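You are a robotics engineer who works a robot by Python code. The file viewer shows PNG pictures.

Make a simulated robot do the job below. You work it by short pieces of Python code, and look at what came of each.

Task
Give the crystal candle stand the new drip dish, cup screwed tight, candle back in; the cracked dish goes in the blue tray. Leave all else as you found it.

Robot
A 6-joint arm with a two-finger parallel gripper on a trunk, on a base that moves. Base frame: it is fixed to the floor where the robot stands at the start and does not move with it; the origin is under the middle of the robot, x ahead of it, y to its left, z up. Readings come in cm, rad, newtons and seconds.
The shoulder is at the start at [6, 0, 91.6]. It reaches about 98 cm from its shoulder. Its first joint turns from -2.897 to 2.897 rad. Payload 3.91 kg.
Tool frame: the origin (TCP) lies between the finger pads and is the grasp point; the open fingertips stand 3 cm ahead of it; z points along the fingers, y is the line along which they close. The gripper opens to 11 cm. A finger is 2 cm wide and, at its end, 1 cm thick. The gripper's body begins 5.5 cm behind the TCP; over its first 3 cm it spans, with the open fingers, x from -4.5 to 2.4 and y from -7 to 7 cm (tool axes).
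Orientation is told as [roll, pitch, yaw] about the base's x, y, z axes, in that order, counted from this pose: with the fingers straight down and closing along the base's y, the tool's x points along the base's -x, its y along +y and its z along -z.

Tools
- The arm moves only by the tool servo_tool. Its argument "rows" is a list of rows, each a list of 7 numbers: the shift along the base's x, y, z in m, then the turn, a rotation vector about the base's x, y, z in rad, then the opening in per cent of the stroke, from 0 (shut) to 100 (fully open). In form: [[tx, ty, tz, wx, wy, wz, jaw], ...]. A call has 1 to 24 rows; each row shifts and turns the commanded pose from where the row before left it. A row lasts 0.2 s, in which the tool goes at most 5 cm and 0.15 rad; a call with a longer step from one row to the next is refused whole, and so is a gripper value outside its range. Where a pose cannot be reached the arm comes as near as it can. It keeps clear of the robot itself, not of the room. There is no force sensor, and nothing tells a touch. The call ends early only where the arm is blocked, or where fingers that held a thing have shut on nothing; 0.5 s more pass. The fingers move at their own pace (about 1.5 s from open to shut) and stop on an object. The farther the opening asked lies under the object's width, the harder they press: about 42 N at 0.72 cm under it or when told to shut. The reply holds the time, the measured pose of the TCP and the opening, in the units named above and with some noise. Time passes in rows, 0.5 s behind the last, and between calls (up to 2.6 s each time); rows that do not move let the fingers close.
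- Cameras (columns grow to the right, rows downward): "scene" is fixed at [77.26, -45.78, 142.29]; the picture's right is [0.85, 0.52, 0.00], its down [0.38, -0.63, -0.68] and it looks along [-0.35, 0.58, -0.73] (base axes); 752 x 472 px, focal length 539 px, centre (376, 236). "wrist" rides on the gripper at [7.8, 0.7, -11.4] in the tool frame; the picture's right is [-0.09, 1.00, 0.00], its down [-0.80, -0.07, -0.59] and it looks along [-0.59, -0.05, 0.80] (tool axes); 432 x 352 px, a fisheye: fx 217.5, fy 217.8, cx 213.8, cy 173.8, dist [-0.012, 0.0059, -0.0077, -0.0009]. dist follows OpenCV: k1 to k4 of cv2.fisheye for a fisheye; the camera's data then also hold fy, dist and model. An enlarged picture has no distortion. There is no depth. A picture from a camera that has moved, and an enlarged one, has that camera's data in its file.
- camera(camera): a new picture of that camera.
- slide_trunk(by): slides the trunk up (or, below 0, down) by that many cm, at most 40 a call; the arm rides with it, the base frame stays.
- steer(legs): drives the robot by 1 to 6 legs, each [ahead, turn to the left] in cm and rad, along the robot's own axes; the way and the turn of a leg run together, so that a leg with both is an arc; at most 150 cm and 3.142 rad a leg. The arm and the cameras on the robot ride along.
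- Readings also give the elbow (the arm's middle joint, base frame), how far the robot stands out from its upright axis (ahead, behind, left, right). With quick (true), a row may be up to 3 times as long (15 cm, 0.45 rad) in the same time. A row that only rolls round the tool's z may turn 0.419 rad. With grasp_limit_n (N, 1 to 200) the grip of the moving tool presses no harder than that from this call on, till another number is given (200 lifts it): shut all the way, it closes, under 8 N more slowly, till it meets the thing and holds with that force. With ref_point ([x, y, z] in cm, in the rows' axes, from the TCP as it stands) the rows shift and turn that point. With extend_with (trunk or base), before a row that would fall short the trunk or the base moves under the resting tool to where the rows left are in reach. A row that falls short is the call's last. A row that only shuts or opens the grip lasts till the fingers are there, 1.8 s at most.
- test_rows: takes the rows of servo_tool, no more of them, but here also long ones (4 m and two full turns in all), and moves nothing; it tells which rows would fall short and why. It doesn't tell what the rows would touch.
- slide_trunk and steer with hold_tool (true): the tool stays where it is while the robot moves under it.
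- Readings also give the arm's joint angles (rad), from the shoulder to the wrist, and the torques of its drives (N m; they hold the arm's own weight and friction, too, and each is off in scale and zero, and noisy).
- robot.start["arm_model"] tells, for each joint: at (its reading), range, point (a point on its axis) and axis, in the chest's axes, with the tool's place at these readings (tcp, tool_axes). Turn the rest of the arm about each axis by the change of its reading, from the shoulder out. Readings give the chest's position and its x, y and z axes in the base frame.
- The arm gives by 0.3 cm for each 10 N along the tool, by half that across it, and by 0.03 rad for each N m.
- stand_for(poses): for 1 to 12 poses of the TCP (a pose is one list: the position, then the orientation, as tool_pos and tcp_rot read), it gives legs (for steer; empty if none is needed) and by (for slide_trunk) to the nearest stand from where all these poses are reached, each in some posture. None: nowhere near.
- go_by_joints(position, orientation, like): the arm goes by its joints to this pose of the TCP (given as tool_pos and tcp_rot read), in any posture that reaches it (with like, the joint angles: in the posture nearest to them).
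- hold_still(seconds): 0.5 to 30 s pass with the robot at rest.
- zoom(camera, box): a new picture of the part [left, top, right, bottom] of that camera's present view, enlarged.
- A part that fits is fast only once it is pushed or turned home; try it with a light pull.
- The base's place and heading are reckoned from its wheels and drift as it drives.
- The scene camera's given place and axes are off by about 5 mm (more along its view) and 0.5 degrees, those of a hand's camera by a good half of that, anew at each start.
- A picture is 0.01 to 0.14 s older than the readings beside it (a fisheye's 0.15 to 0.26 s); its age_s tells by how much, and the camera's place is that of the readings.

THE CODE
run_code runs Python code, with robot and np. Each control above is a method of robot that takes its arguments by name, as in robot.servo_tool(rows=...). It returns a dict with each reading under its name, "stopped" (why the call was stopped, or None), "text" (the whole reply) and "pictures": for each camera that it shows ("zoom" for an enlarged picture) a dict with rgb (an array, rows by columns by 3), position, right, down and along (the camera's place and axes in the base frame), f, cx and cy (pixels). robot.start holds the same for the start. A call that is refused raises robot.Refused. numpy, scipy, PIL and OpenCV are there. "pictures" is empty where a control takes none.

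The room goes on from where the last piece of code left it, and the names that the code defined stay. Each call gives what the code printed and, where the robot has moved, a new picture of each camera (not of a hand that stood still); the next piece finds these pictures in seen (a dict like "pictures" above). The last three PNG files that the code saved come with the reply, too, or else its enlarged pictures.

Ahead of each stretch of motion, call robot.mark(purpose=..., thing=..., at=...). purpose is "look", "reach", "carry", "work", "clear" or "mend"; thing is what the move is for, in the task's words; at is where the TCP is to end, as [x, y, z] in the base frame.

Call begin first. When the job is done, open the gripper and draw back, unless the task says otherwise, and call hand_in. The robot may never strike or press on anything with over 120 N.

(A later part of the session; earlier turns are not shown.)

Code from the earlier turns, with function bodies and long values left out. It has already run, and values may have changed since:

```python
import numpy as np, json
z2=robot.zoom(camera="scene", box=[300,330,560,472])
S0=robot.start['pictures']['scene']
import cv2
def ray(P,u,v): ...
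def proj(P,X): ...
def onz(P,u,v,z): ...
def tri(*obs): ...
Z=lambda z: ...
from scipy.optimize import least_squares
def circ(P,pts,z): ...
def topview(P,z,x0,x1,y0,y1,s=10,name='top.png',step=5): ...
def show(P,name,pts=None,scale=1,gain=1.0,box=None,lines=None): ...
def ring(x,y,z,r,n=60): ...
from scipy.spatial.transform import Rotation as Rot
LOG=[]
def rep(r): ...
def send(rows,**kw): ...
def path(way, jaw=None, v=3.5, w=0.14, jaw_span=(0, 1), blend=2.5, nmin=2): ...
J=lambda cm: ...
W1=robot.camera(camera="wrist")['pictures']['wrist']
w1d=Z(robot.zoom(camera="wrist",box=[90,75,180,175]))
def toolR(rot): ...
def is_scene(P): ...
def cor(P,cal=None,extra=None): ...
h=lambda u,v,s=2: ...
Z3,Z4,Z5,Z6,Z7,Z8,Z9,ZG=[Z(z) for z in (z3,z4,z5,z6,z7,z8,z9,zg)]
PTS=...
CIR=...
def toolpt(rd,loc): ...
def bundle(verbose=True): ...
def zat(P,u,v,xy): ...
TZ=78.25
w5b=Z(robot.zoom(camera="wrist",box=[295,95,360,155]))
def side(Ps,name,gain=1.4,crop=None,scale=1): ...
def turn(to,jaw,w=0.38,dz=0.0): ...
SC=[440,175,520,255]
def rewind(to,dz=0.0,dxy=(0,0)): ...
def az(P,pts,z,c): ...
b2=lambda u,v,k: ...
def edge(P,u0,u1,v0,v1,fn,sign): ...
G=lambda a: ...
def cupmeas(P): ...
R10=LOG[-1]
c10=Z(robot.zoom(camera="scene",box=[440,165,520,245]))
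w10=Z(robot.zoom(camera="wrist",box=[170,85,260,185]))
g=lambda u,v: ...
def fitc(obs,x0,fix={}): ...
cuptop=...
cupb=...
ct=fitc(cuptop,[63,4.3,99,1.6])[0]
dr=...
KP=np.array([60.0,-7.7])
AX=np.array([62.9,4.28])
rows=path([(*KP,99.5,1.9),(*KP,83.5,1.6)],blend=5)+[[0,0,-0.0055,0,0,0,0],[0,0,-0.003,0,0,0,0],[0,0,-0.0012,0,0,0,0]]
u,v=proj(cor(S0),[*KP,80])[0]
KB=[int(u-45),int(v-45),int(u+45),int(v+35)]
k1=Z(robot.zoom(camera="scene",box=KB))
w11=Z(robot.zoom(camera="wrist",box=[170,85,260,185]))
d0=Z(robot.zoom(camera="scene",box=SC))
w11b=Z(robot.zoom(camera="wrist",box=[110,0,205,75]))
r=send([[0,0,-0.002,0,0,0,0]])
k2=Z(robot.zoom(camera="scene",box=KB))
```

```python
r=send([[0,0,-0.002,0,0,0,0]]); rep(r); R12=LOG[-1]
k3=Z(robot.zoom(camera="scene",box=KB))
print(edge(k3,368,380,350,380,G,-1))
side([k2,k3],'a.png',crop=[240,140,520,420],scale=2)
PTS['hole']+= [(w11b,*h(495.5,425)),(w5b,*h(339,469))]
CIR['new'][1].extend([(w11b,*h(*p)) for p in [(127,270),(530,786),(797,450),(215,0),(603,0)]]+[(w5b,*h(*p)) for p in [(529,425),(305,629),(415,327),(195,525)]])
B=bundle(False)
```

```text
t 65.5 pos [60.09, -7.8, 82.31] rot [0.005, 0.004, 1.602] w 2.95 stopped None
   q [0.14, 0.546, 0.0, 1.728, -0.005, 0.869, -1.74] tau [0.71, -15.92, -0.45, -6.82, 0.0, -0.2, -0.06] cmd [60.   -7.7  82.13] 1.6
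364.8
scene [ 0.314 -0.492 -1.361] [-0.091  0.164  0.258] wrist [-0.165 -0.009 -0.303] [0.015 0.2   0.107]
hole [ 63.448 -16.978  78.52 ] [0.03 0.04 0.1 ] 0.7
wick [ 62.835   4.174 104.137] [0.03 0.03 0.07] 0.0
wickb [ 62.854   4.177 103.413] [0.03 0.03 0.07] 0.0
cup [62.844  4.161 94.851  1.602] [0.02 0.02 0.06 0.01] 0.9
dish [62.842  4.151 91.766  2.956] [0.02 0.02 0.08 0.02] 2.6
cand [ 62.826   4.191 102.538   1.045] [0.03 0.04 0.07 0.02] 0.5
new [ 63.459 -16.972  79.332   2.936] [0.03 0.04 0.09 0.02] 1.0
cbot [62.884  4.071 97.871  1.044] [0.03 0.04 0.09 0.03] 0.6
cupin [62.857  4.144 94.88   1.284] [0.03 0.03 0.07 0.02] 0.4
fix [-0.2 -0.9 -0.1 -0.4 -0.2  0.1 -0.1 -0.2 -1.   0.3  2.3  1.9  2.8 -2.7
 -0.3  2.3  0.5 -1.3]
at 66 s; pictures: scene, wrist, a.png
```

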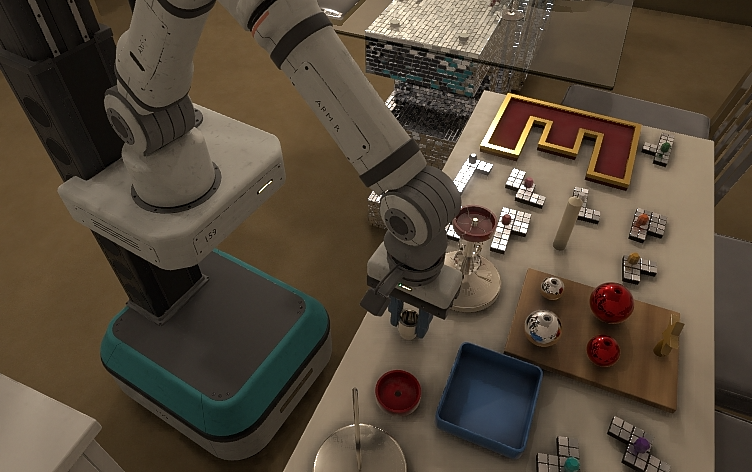

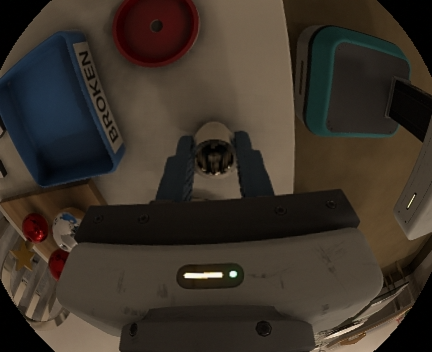

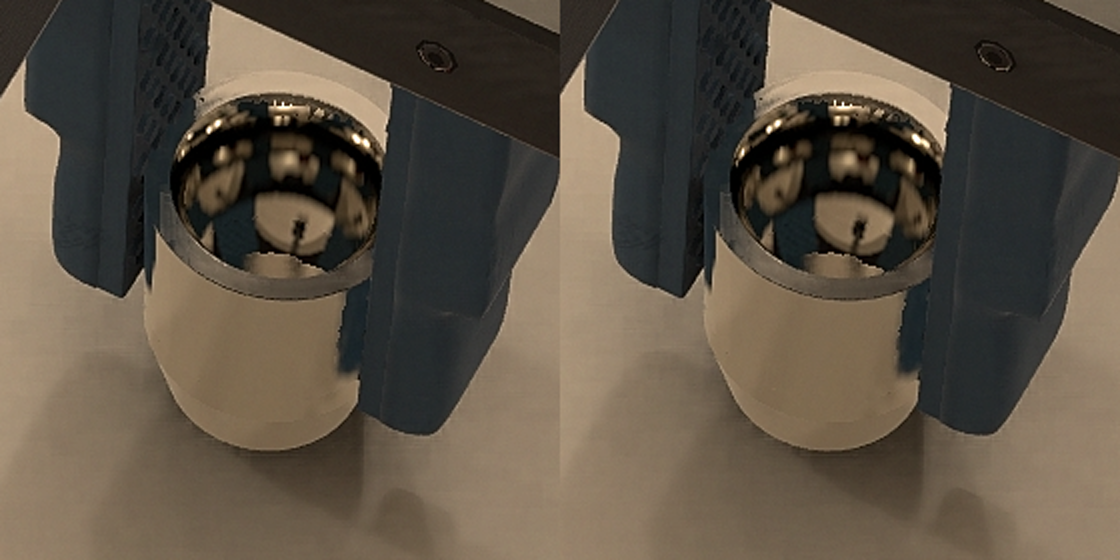

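```python
TZ=77.95; YD=0.14
robot.mark(purpose="clear",thing="cup",at=[*KP,92])
r=send([[0,0,0.0012,0,0,0,0],[0,0,0,0,0,0,J(5.0)]]); rep(r)
k4=Z(robot.zoom(camera="scene",box=KB))
robot.mark(purpose="reach",thing="cracked dish",at=[*AX,93.7])
r=send(path([(*KP,98.5,1.1),(*AX,97.0,YD)],jaw=J(7.6),blend=4,jaw_span=(0.3,0.9))); rep(r); R13=LOG[-1]
w13=Z(robot.zoom(camera="wrist",box=[170,85,260,185])); k5=Z(robot.zoom(camera="scene",box=KB))
d1=Z(robot.zoom(camera="scene",box=SC))
show(w13,'a.png',None,2,1.5); side([k4,k5],'b.png',crop=[240,140,520,420],scale=2)
```

```text
t 66.4 pos [60.11, -7.79, 82.28] rot [0.005, 0.002, 1.602] w 5.04 stopped None
   q [0.14, 0.546, 0.0, 1.728, -0.003, 0.869, -1.74] tau [0.39, -19.27, -0.55, -7.74, -0.15, 0.12, -0.07] cmd [60.   -7.7  82.25] 1.6
t 69.4 pos [62.85, 4.32, 96.87] rot [-0.001, 0.002, 0.139] w 7.65 stopped None
   q [-0.077, 0.454, 0.0, 1.45, -0.003, 1.239, -0.063] tau [0.88, -18.6, -0.45, -8.24, -0.03, 0.05, -0.1] cmd [62.9   4.28 97.  ] 0.14
at 69 s; pictures: scene, wrist, a.png, b.png
```

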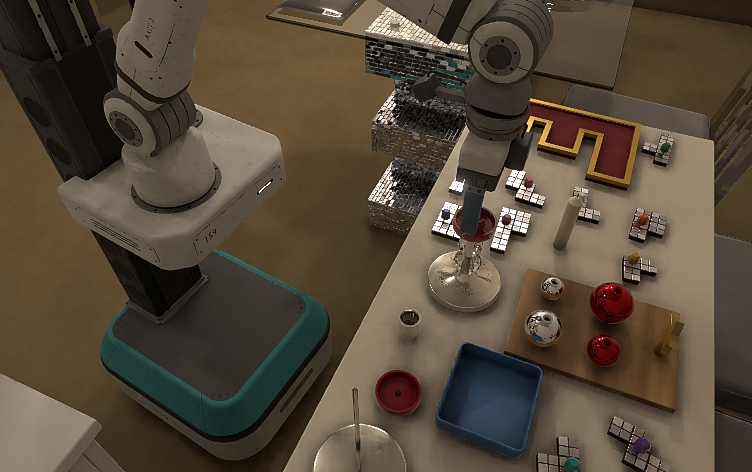

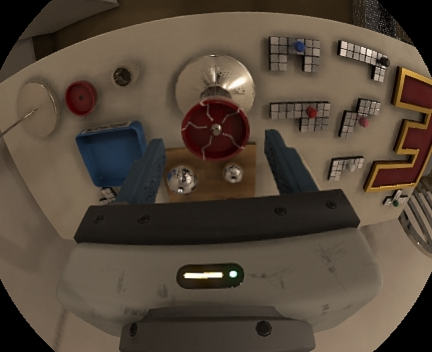

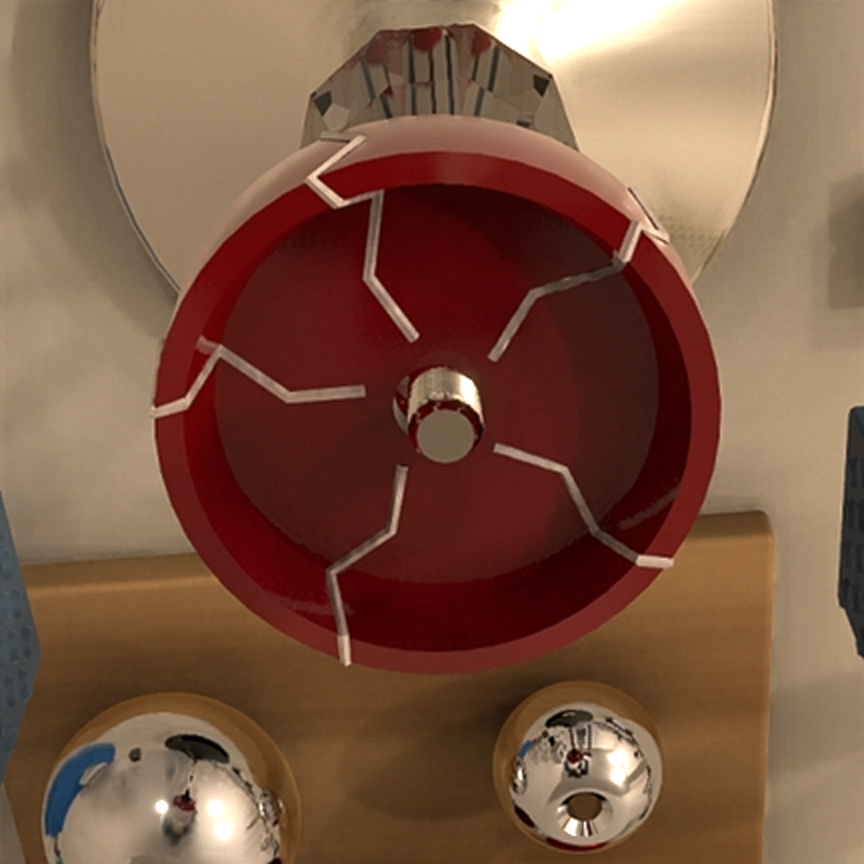

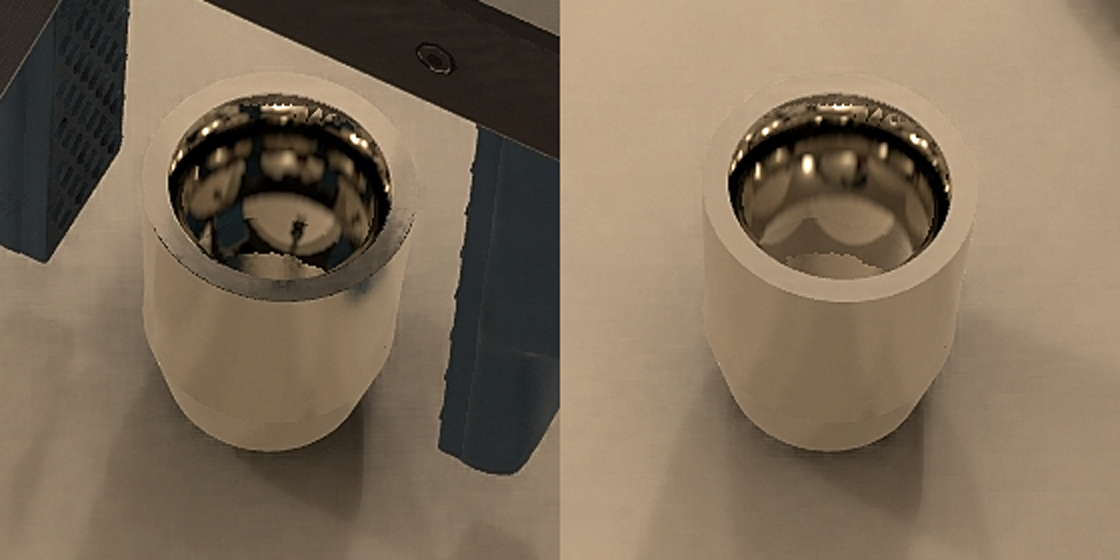

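```python
print(w13['position'],seen['wrist']['position'],robot.camera(camera='wrist')['pictures']['wrist']['position'])
print('rod top',tri((cor(w13),*h(446.5,436)),(cor(d0),*g(522.5,394))))
dr=[(w13,*h(*p)) for p in [(155,415),(720,410),(438,152),(438,675),(240,222),(640,598),(240,600)]]+[(d0,*g(*p)) for p in [(329,390),(716,415),(520,539),(400,501),(640,511),(510,264)]]
print('dish',fitc(dr,[63,4.3,91.7,2.95]))
# tray corners
Z2=Z(z2)
for a,b in [((480,97),(712,400)),((393,308),(284,500))]:
    print(tri((cor(Z2),*a),(cor(w1d),*h(*b))))
for z in (80.5,81,81.5):
    c=np.array([onz(cor(Z2),*p,z)[:2] for p in [(472,94),(706,172),(644,419),(390,313)]]); print(z,c.round(1).tolist(),c.mean(0))
w13b=Z(robot.zoom(camera="wrist",box=[55,55,160,190]))
def box(c,hx,hy,z,a):
    R=Rot.from_euler('z',a).as_matrix()[:2,:2]; return np.array([[*(c+R@[sx*hx,sy*hy]),z] for sx,sy in [(-1,-1),(1,-1),(1,1),(-1,1),(-1,-1)]])
TC=np.array([73.75,-11.5])
show(cor(Z2),'a.png',None,1.3,1.4,lines=[box(TC,5.9,6.0,81,0.14),ring(*TC,78.3,2.95),box(TC,1,4.6,78.6,0.14)])
show(cor(w13b),'b.png',None,2,1.6,lines=[box(TC,5.9,6.0,81,0.14),ring(*TC,78.3,2.95),ring(*B['new'])])
```

```text
[ 55.12   3.81 108.3 ] [ 55.12   3.81 108.3 ] [ 55.12   3.81 108.3 ]
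rod top (array([62.9 ,  4.33, 91.81]), [0.0, 0.0])
dish (array([62.905,  4.232, 91.843,  2.926]), 0.12)
(array([68.05, -6.32, 79.98]), [0.05, 0.05])
(array([ 69.38, -18.18,  81.08]), [0.05, 0.05])
80.5 [[67.7, -6.7], [78.4, -5.0], [80.0, -16.9], [69.3, -18.2]] [ 73.842 -11.692]
81 [[67.8, -7.0], [78.4, -5.3], [80.0, -17.1], [69.3, -18.4]] [ 73.874 -11.965]
81.5 [[67.9, -7.3], [78.4, -5.6], [80.0, -17.3], [69.4, -18.6]] [ 73.905 -12.237]
at 69 s; pictures: a.png, b.png
```

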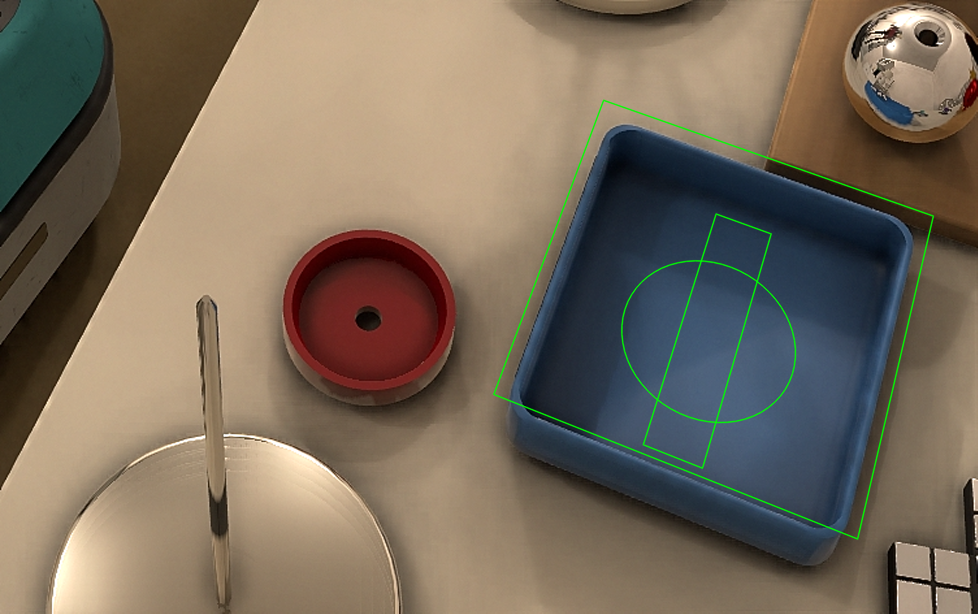

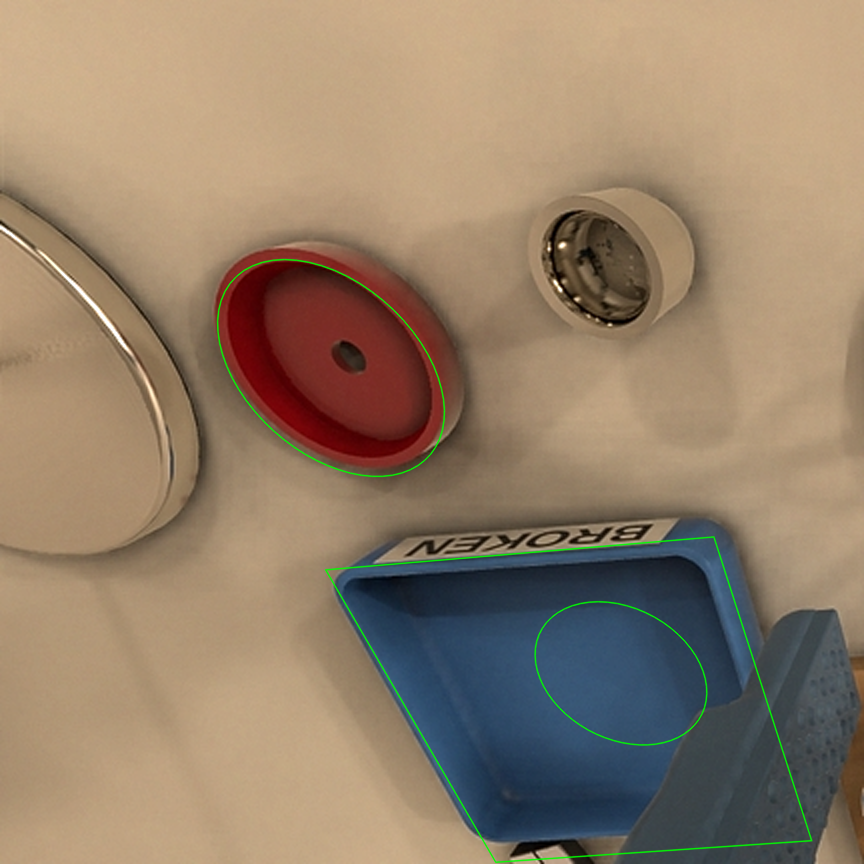

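```python
ROD=np.array([62.90,4.33]); TC=np.array([73.85,-11.8])
r=send(path([(62.9,4.29,93.75,YD)],v=1.5)+[[0,0,0,0,0,0,0]],grasp_limit_n=12); rep(r); R14=LOG[-1]
WB=[160,95,270,200]
w14=Z(robot.zoom(camera="wrist",box=WB)); d2=Z(robot.zoom(camera="scene",box=SC))
robot.mark(purpose="carry",thing="cracked dish",at=[*TC,81.7])
if 5.4<r['width']<6.3:
    r=send(path([(62.9,4.29,96.2,YD)],v=0.8)); rep(r); R15=LOG[-1]
w15=Z(robot.zoom(camera="wrist",box=WB)); d3=Z(robot.zoom(camera="scene",box=SC))
side([w14,w15],'a.png',scale=1.5); side([d2,d3],'b.png',crop=[180,50,500,472],scale=1.8)
```

```text
t 72.2 pos [62.94, 4.31, 93.8] rot [0.001, 0.002, 0.143] w 5.7 stopped None
   q [-0.075, 0.476, 0.0, 1.503, 0.0, 1.164, -0.068] tau [1.79, -18.38, -0.52, -7.83, -0.46, 0.55, -0.1] cmd [62.9   4.29 93.75] 0.14
t 73.5 pos [62.9, 4.3, 96.19] rot [-0.001, 0.003, 0.143] w 5.73 stopped None
   q [-0.075, 0.459, 0.0, 1.461, -0.002, 1.223, -0.066] tau [0.71, -18.42, -0.76, -9.18, -0.07, 0.21, -0.07] cmd [62.9   4.29 96.2 ] 0.14
at 74 s; pictures: scene, wrist, a.png, b.png
```

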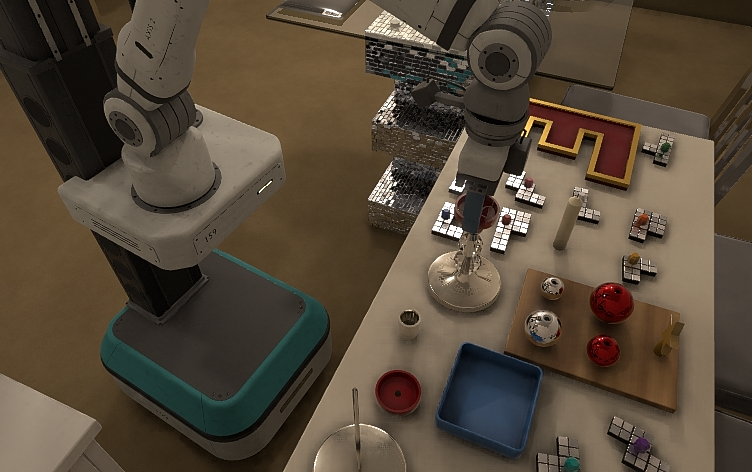

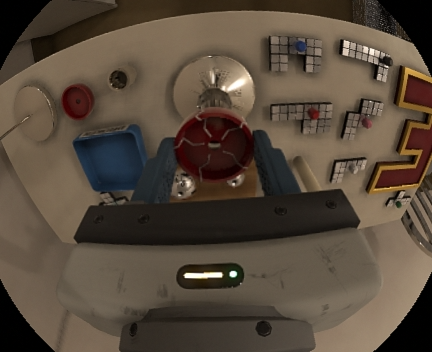

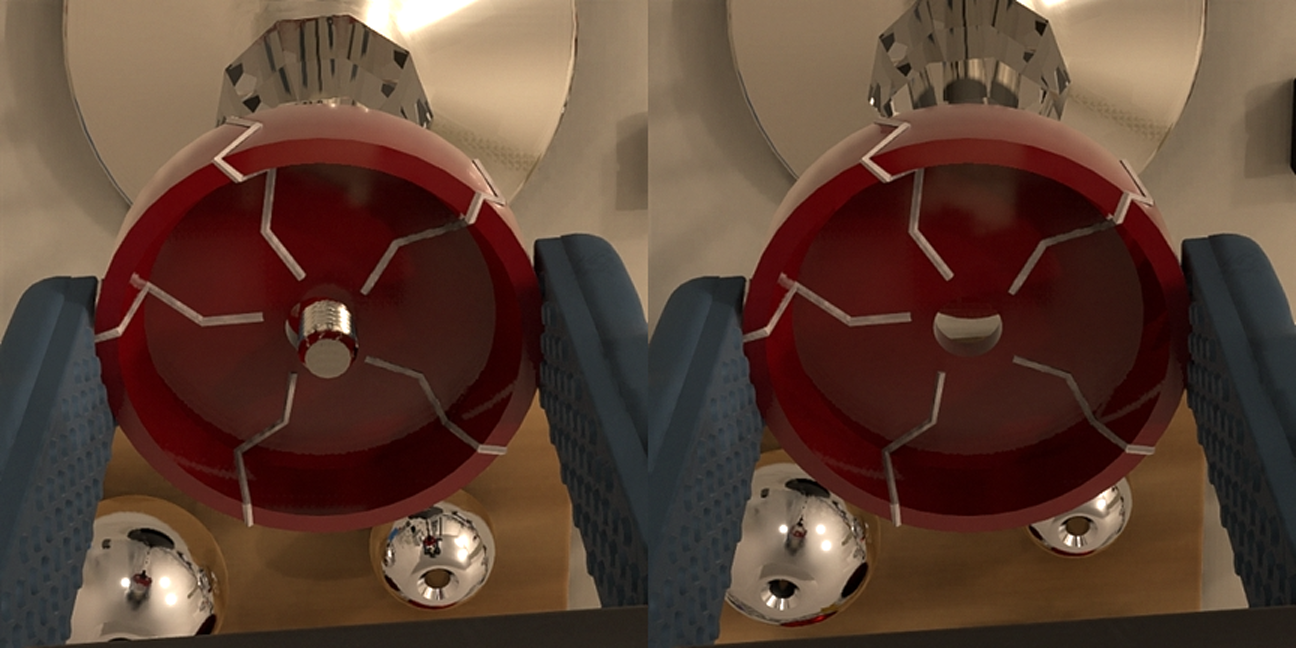

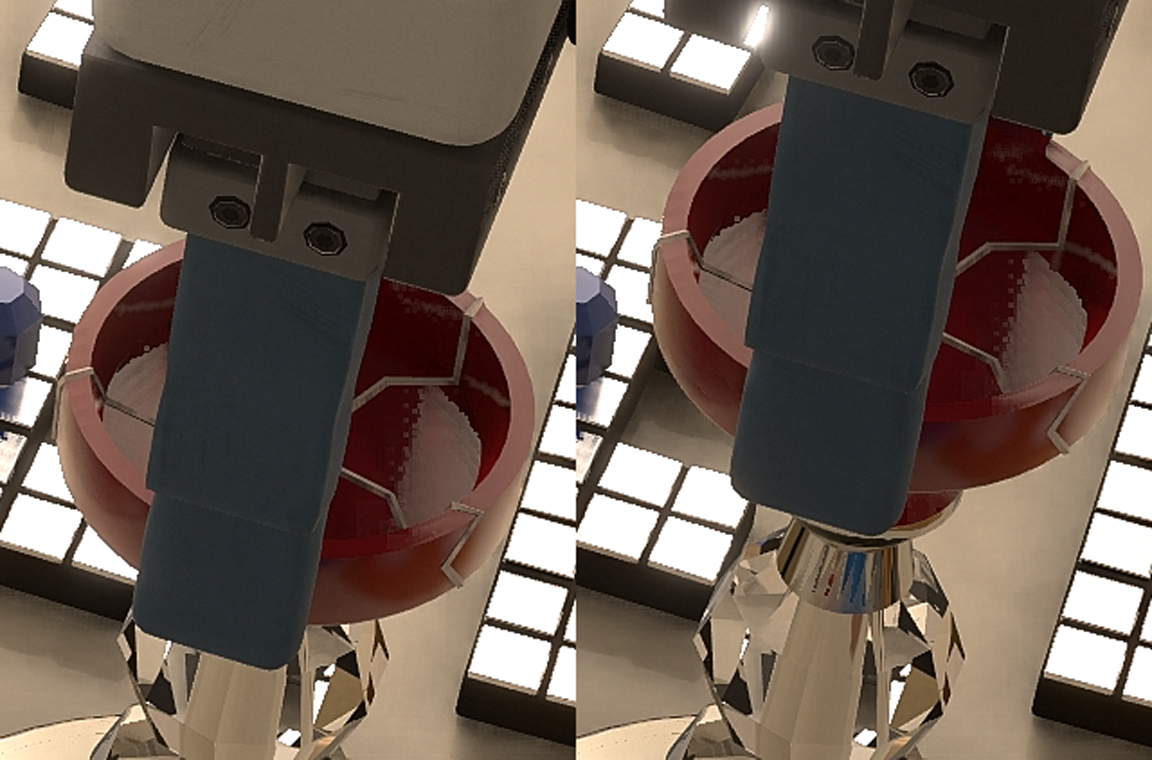

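```python
rows=path([(65,1.2,97.0,YD),(*TC,95.5,YD),(*TC,82.7,YD)],blend=5)+[[0,0,-0.0055,0,0,0,0],[0,0,-0.003,0,0,0,0],[0,0,-0.0015,0,0,0,0]]
r=send(rows); rep(r); R16=LOG[-1]
u,v=proj(cor(S0),[*TC,80])[0]; TB=[int(u-65),int(v-60),int(u+65),int(v+60)]
t1=Z(robot.zoom(camera="scene",box=TB)); w16=Z(robot.zoom(camera="wrist",box=[130,60,300,210])); d4=Z(robot.zoom(camera="scene",box=[440,195,520,275]))
show(t1,'a.png',None,1.2,1.5); show(w16,'b.png',None,1.6,1.8); show(d4,'c.png',None,1.5,1.5)
```

```text
t 76.7 pos [73.96, -11.86, 81.69] rot [-0.001, 0.003, 0.143] w 5.73 stopped None
   q [0.171, 0.899, 0.0, 1.087, -0.003, 1.159, -0.312] tau [0.75, -24.1, -0.58, -9.32, -0.17, 0.15, -0.05] cmd [ 73.85 -11.8   81.7 ] 0.14
at 77 s; pictures: scene, wrist, a.png, b.png, c.png
```

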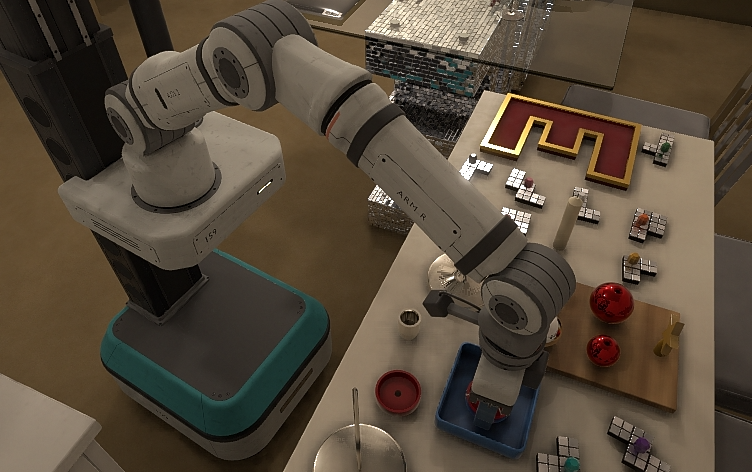

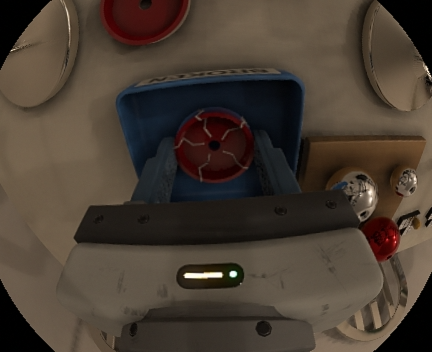

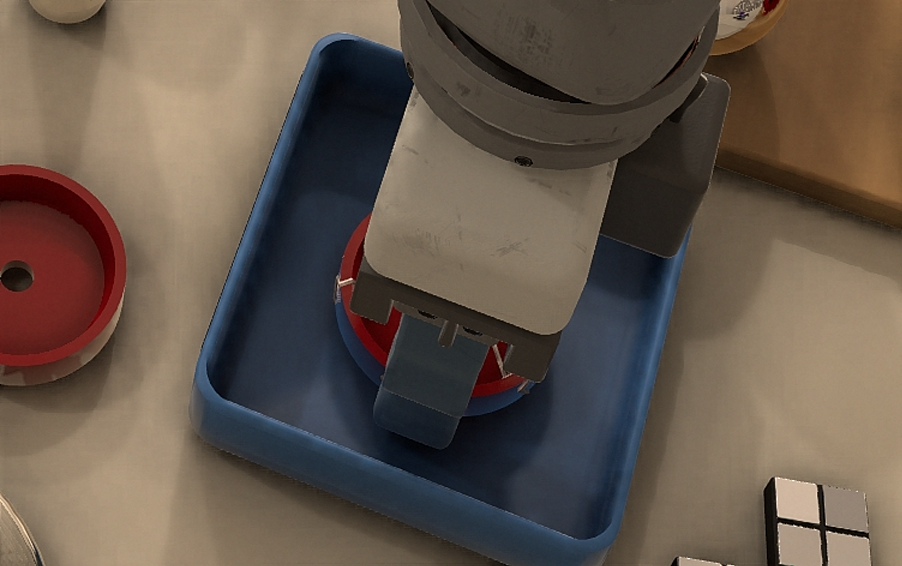

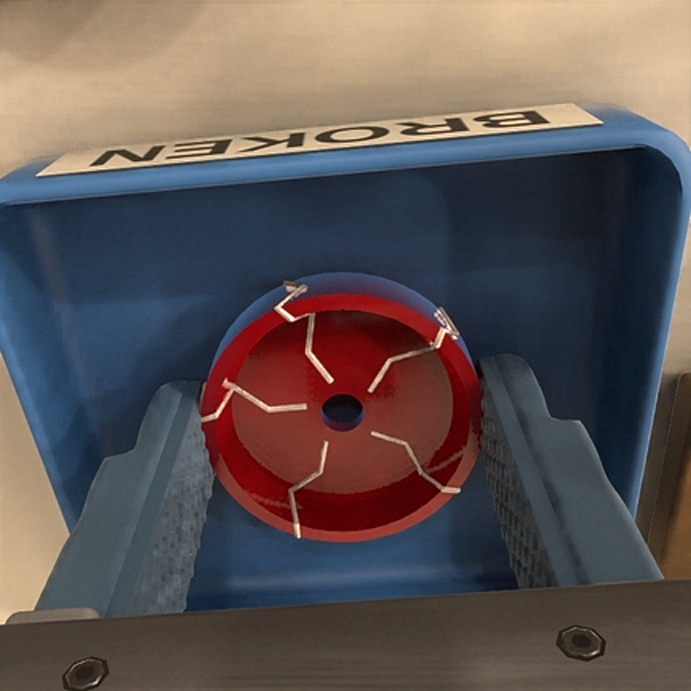

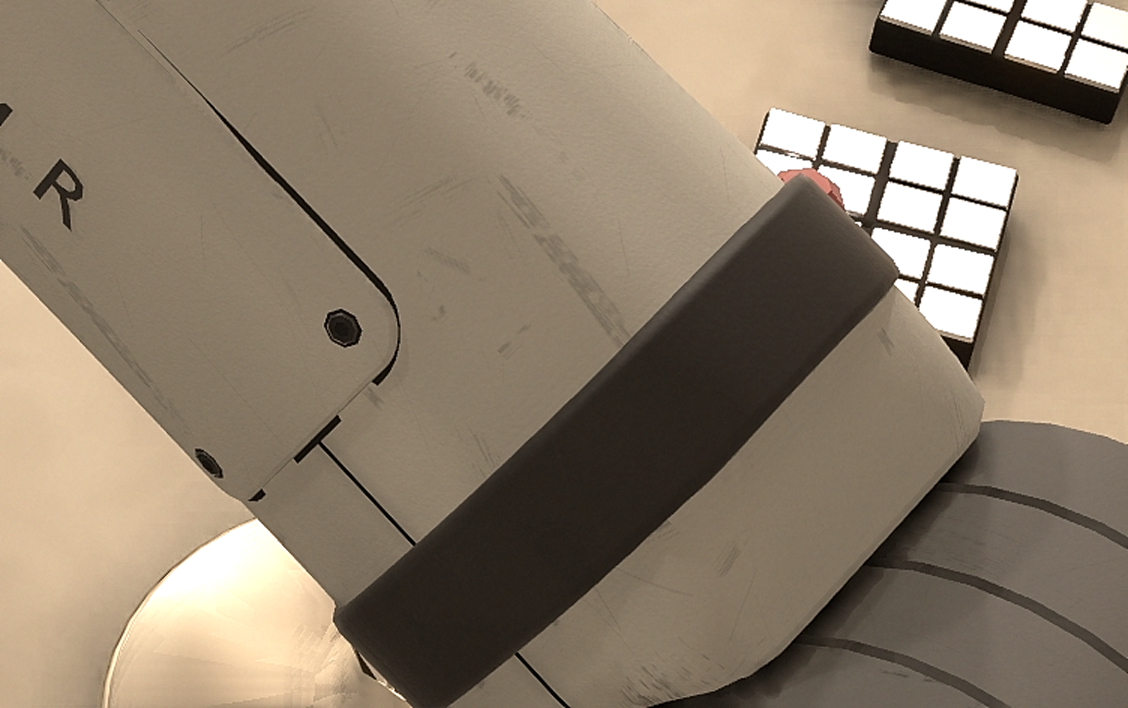

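```python
print('other rod',tri((cor(Z2),158,229),(cor(W1),17,160.5),(cor(Z5),90,319)))
r=send([[0,0,-0.0013,0,0,0,0]]); rep(r)
robot.mark(purpose="clear",thing="cracked dish",at=[*TC,86])
r=send([[0,0,0,0,0,0,J(7.3)]]); rep(r)
ND=np.array([63.38,-16.98])
robot.mark(purpose="reach",thing="new drip dish",at=[*ND,81.35])
r=send(path([(*TC,87.0,YD),(*ND,86.5,YD),(*ND,84.5,YD)],jaw=J(7.6),blend=2.5,jaw_span=(0.4,0.5),v=2.5)); rep(r); R17=LOG[-1]
w17=Z(robot.zoom(camera="wrist",box=[170,85,260,185])); t2=Z(robot.zoom(camera="scene",box=[320,300,560,472]))
show(w17,'a.png',None,2,1.5); show(t2,'b.png',None,1.3,1.4)
```

```text
other rod (array([ 64.46, -27.72,  99.17]), [0.02, 0.02, 0.04])
t 77.1 pos [73.91, -11.91, 81.68] rot [-0.001, 0.002, 0.143] w 5.73 stopped None
   q [0.173, 0.897, 0.0, 1.091, -0.003, 1.155, -0.314] tau [0.98, -23.63, -0.28, -7.47, -0.16, 0.19, -0.04] cmd [ 73.85 -11.8   81.57] 0.14
t 78.0 pos [73.87, -11.86, 81.48] rot [-0.001, 0.003, 0.143] w 7.29 stopped None
   q [0.173, 0.899, 0.0, 1.093, -0.003, 1.152, -0.314] tau [0.03, -24.28, -0.57, -8.31, -0.15, 0.06, -0.04] cmd [ 73.85 -11.8   81.57] 0.14
t 80.2 pos [63.38, -17.13, 84.35] rot [-0.004, 0.0, 0.142] w 7.59 stopped None
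   q [0.288, 0.632, 0.0, 1.508, -0.003, 1.0, -0.429] tau [-0.14, -20.61, -0.47, -8.64, -0.18, 0.22, -0.03] cmd [ 63.38 -16.98  84.5 ] 0.14
at 80 s; pictures: scene, wrist, a.png, b.png
```

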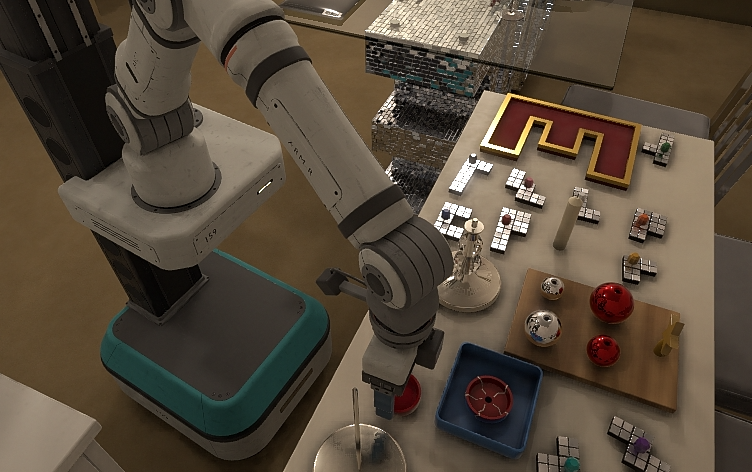

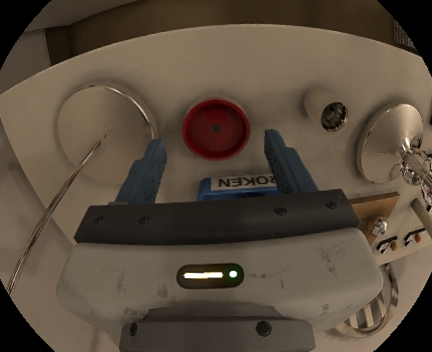

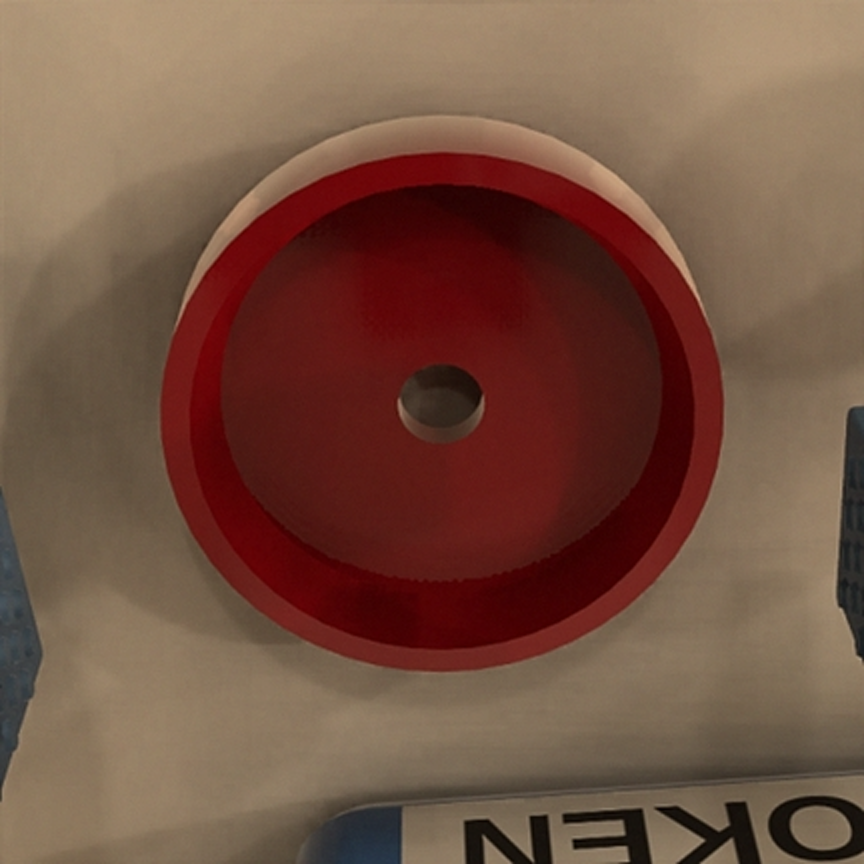

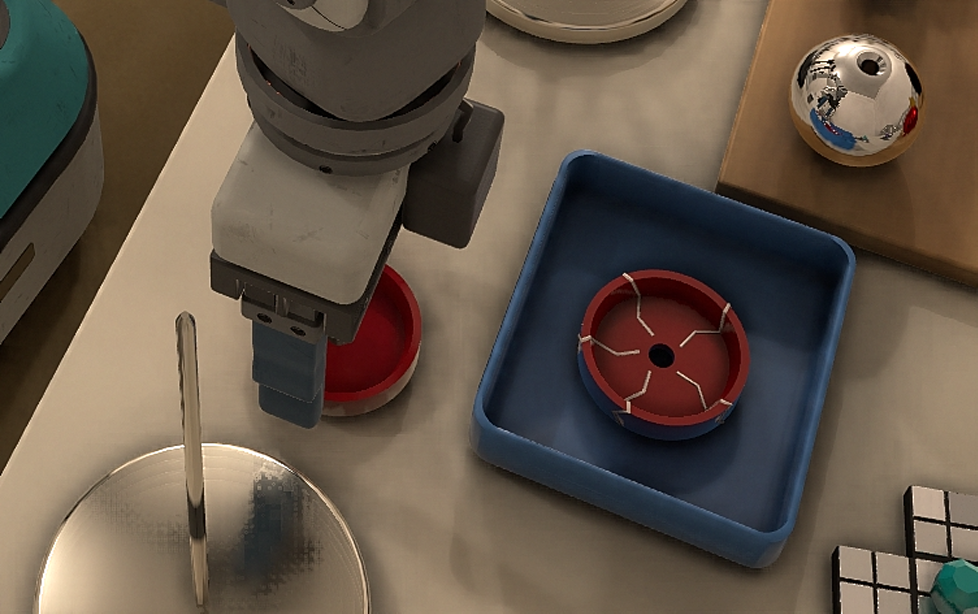

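```python
print('other foot',fitc([(Z2,*p) for p in [(40,460),(175,335),(308,460),(80,372),(270,375)]],[64.4,-27.7,79,5.3],{2:79.0}))
d4=Z(robot.zoom(camera="scene",box=SC))
r=send(path([(63.38,-16.97,81.35,YD)],v=1.5,jaw=J(7.0),jaw_span=(0,0.2))+[[0,0,0,0,0,0,0]],grasp_limit_n=12); rep(r); R18=LOG[-1]
w18=Z(robot.zoom(camera="wrist",box=WB))
side([w15,w18],'a.png',scale=1.5); show(d4,'b.png',None,1.5,1.4)
```

```text
other foot (array([ 64.455, -27.747,  79.   ,   5.427]), 0.073)
t 82.6 pos [63.35, -17.12, 81.43] rot [-0.003, 0.003, 0.143] w 5.69 stopped None
   q [0.286, 0.67, 0.0, 1.531, -0.005, 0.941, -0.428] tau [0.25, -20.87, -0.17, -7.83, -0.11, 0.0, -0.05] cmd [ 63.38 -16.97  81.35] 0.14
at 83 s; pictures: scene, wrist, a.png, b.png
```

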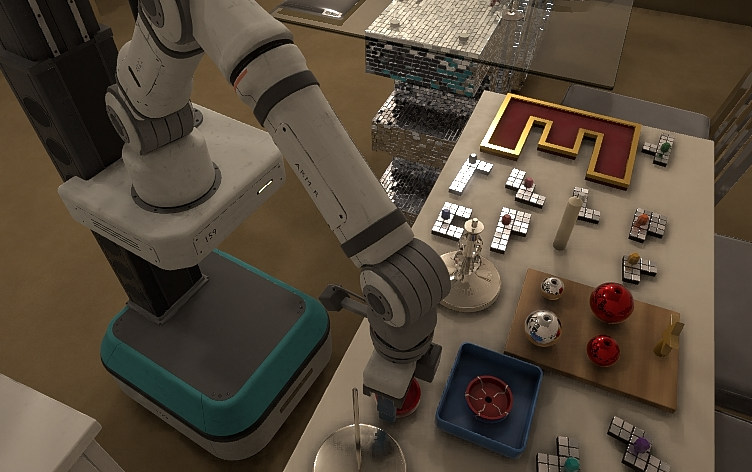

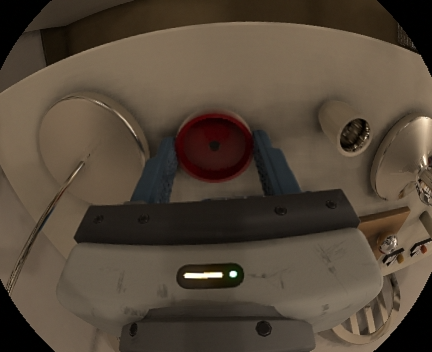

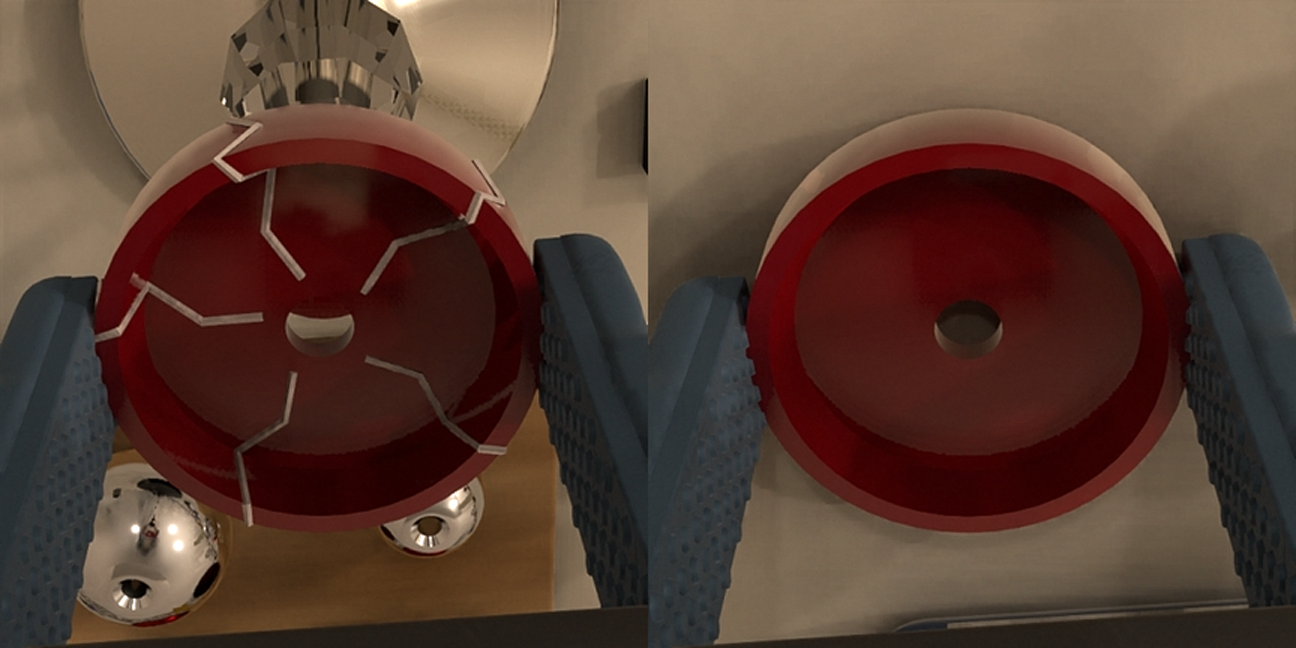

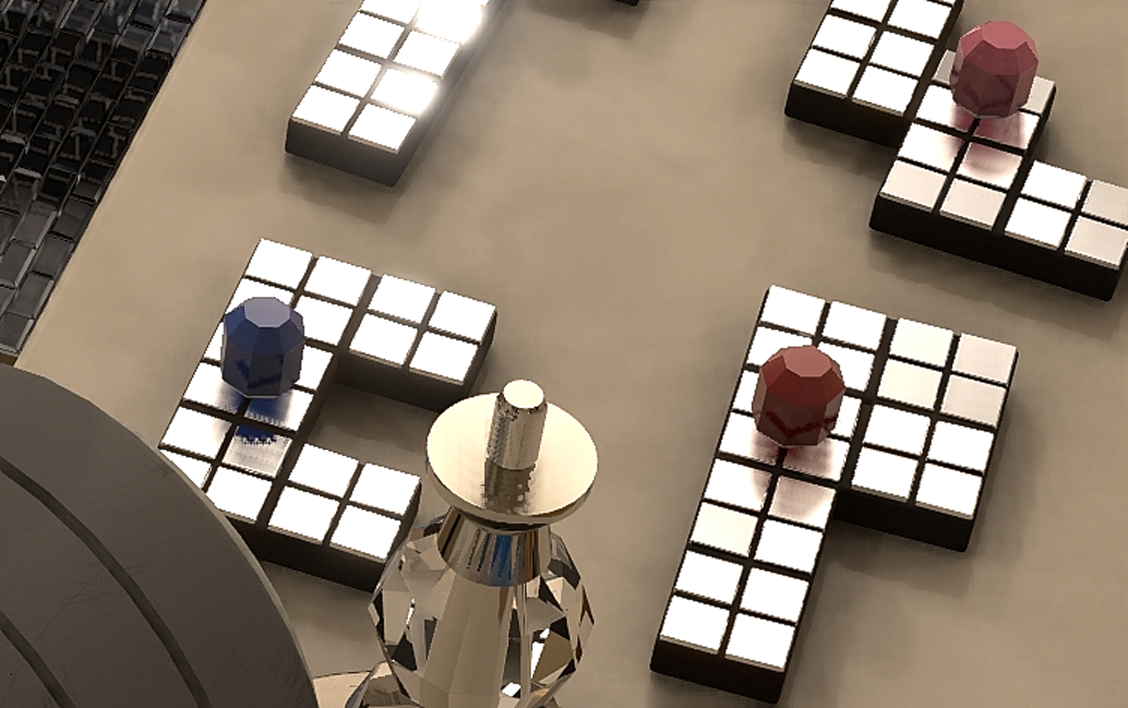

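```python
robot.mark(purpose="carry",thing="new drip dish",at=[62.85,4.33,93.8])
r=send(path([(63.38,-16.97,90,YD),(63.2,-8,98,YD),(62.84,4.33,98,YD),(62.84,4.33,96.2,YD)],blend=4)); rep(r); R19=LOG[-1]
w19=Z(robot.zoom(camera="wrist",box=WB)); d5=Z(robot.zoom(camera="scene",box=SC))
side([w15,w19],'a.png',scale=1.5); side([d3,d5],'b.png',crop=[180,50,520,472],scale=1.8)
def shift(A,Bp,box,m=14):
    a=cv2.GaussianBlur(A['rgb'].astype(np.float32),(0,0),1); b=cv2.GaussianBlur(Bp['rgb'].astype(np.float32),(0,0),1)
    l,t,r_,b_=box; L,T=max(0,l-m),max(0,t-m)
    res=cv2.matchTemplate(b[T:b_+m,L:r_+m],a[t:b_,l:r_],cv2.TM_CCOEFF_NORMED)
    j,i=np.unravel_index(res.argmax(),res.shape)
    def sub(p,q,s): return 0.5*(p-s)/(p-2*q+s)
    dx=sub(*res[j,i-1:i+2]) if 0<i<res.shape[1]-1 else 0; dy=sub(*res[j-1:j+2,i]) if 0<j<res.shape[0]-1 else 0
    return round(float(i+dx+L-l),2),round(float(j+dy+T-t),2),round(float(res.max()),2)
print('f',w19['f'])
print('wrist crystal',shift(w15,w19,[140,10,290,62]),'dish in hand',shift(w18,w19,[110,270,320,345]),'vs cracked',shift(w15,w19,[170,88,290,118]))
print('scene screws',shift(d3,d5,[300,60,400,110]),'finger tip',shift(d3,d5,[255,290,300,345]),'dish right',shift(d3,d5,[470,160,510,230]),'stand',shift(d3,d5,[240,400,400,460]))
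```

```text
t 85.6 pos [62.97, 4.18, 96.15] rot [-0.003, 0.003, 0.143] w 5.68 stopped None
   q [-0.075, 0.461, 0.0, 1.461, -0.003, 1.223, -0.068] tau [0.57, -18.95, -0.5, -8.67, -0.01, 0.23, -0.09] cmd [62.84  4.33 96.2 ] 0.14
f 795.8
wrist crystal (3.87, -4.32, 0.99) dish in hand (0.03, -0.3, 0.89) vs cracked (1.2, 3.7, 0.98)
scene screws (1.17, 3.06, 0.98) finger tip (-0.43, 0.49, 0.98) dish right (0.23, 0.19, 0.95) stand (0.0, -0.0, 1.0)
at 86 s; pictures: scene, wrist, a.png, b.png
```

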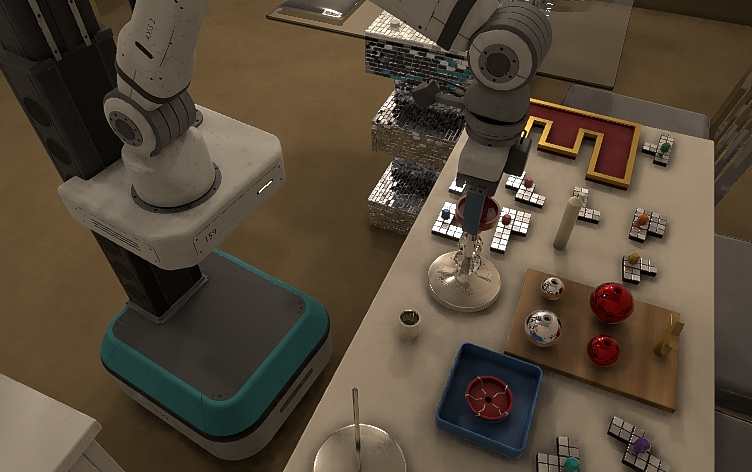

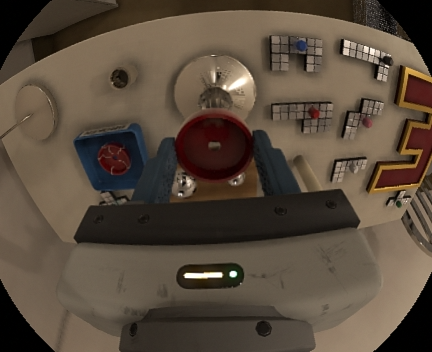

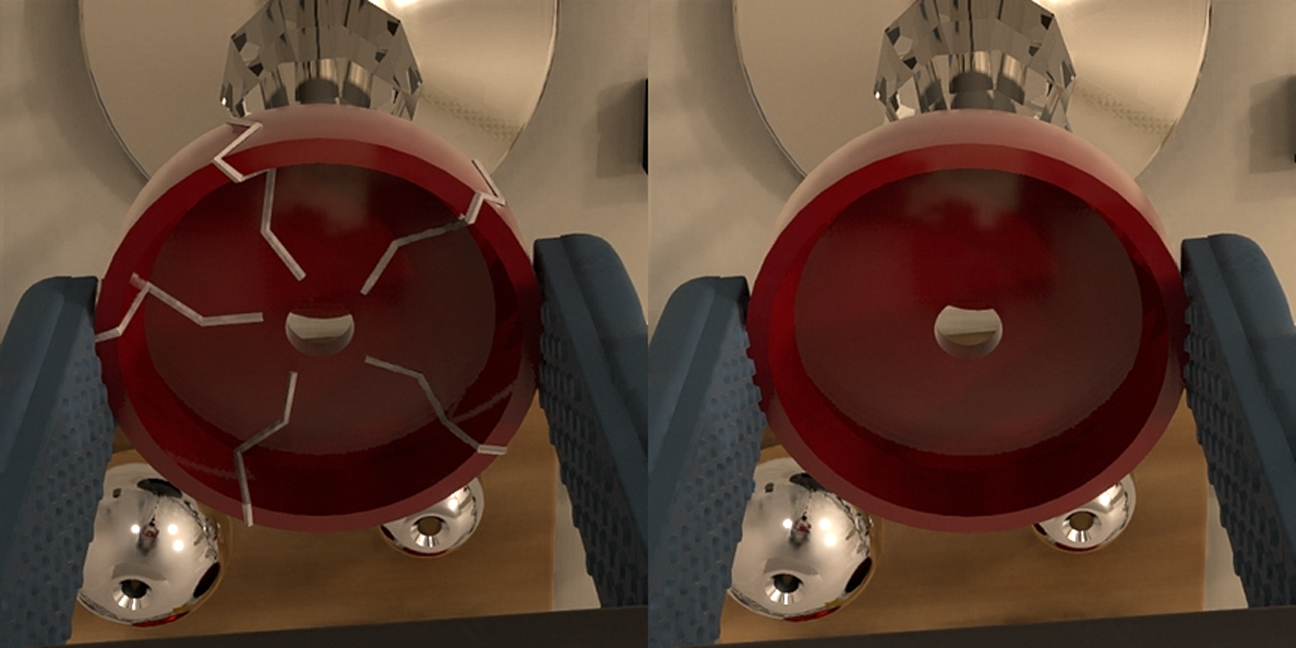

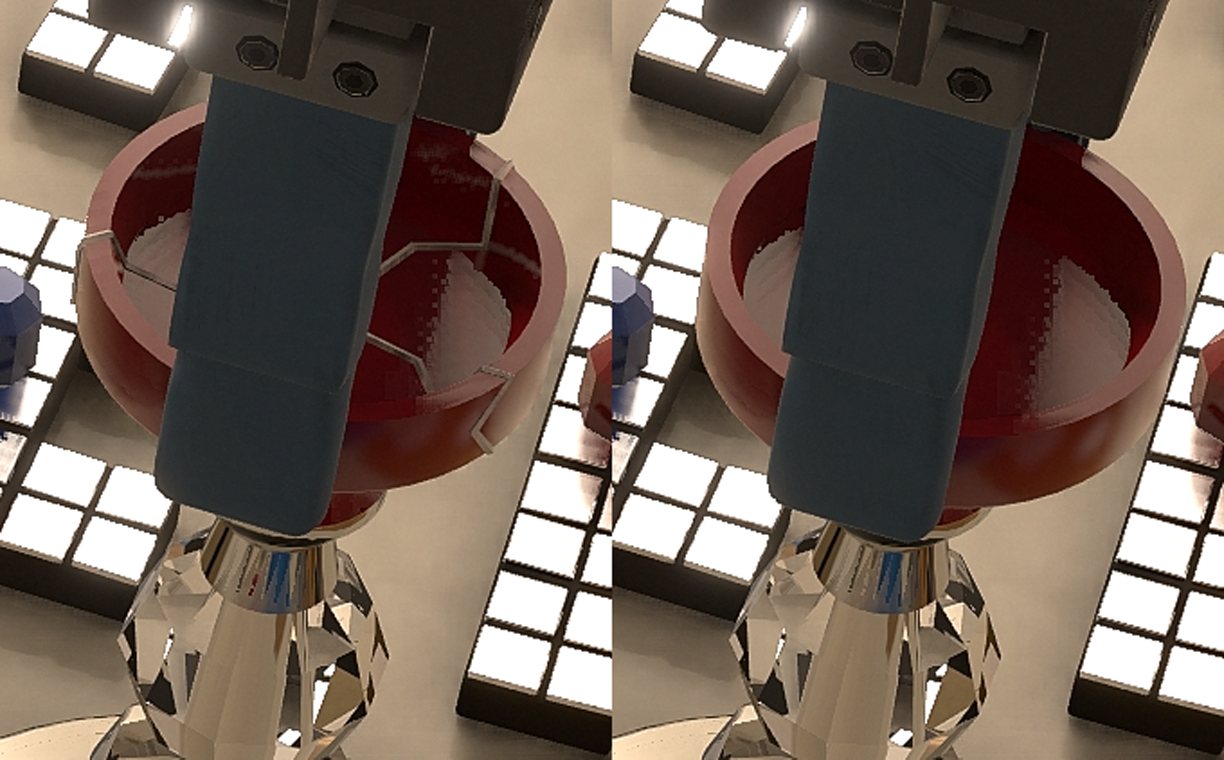

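```python
r=send([[-0.0008,0.001,-0.006,0,0,0,0],[-0.0004,0.0004,-0.0035,0,0,0,0]]); rep(r); R20=LOG[-1]
w20=Z(robot.zoom(camera="wrist",box=WB)); w20b=Z(robot.zoom(camera="wrist",box=[185,116,245,176])); d6=Z(robot.zoom(camera="scene",box=SC))
side([w14,w20],'a.png',scale=1.5); side([d2,d6],'b.png',crop=[180,50,520,472],scale=1.8); show(w20b,'c.png',None,5,2.0,box=[140,140,300,300])
```

```text
t 86.4 pos [62.84, 4.29, 95.11] rot [-0.002, 0.003, 0.143] w 5.68 stopped None
   q [-0.079, 0.461, 0.0, 1.487, -0.003, 1.196, -0.065] tau [0.55, -18.3, -0.48, -9.41, -0.11, 0.25, -0.08] cmd [62.72  4.47 95.25] 0.14
at 86 s; pictures: scene, wrist, a.png, b.png, c.png
```

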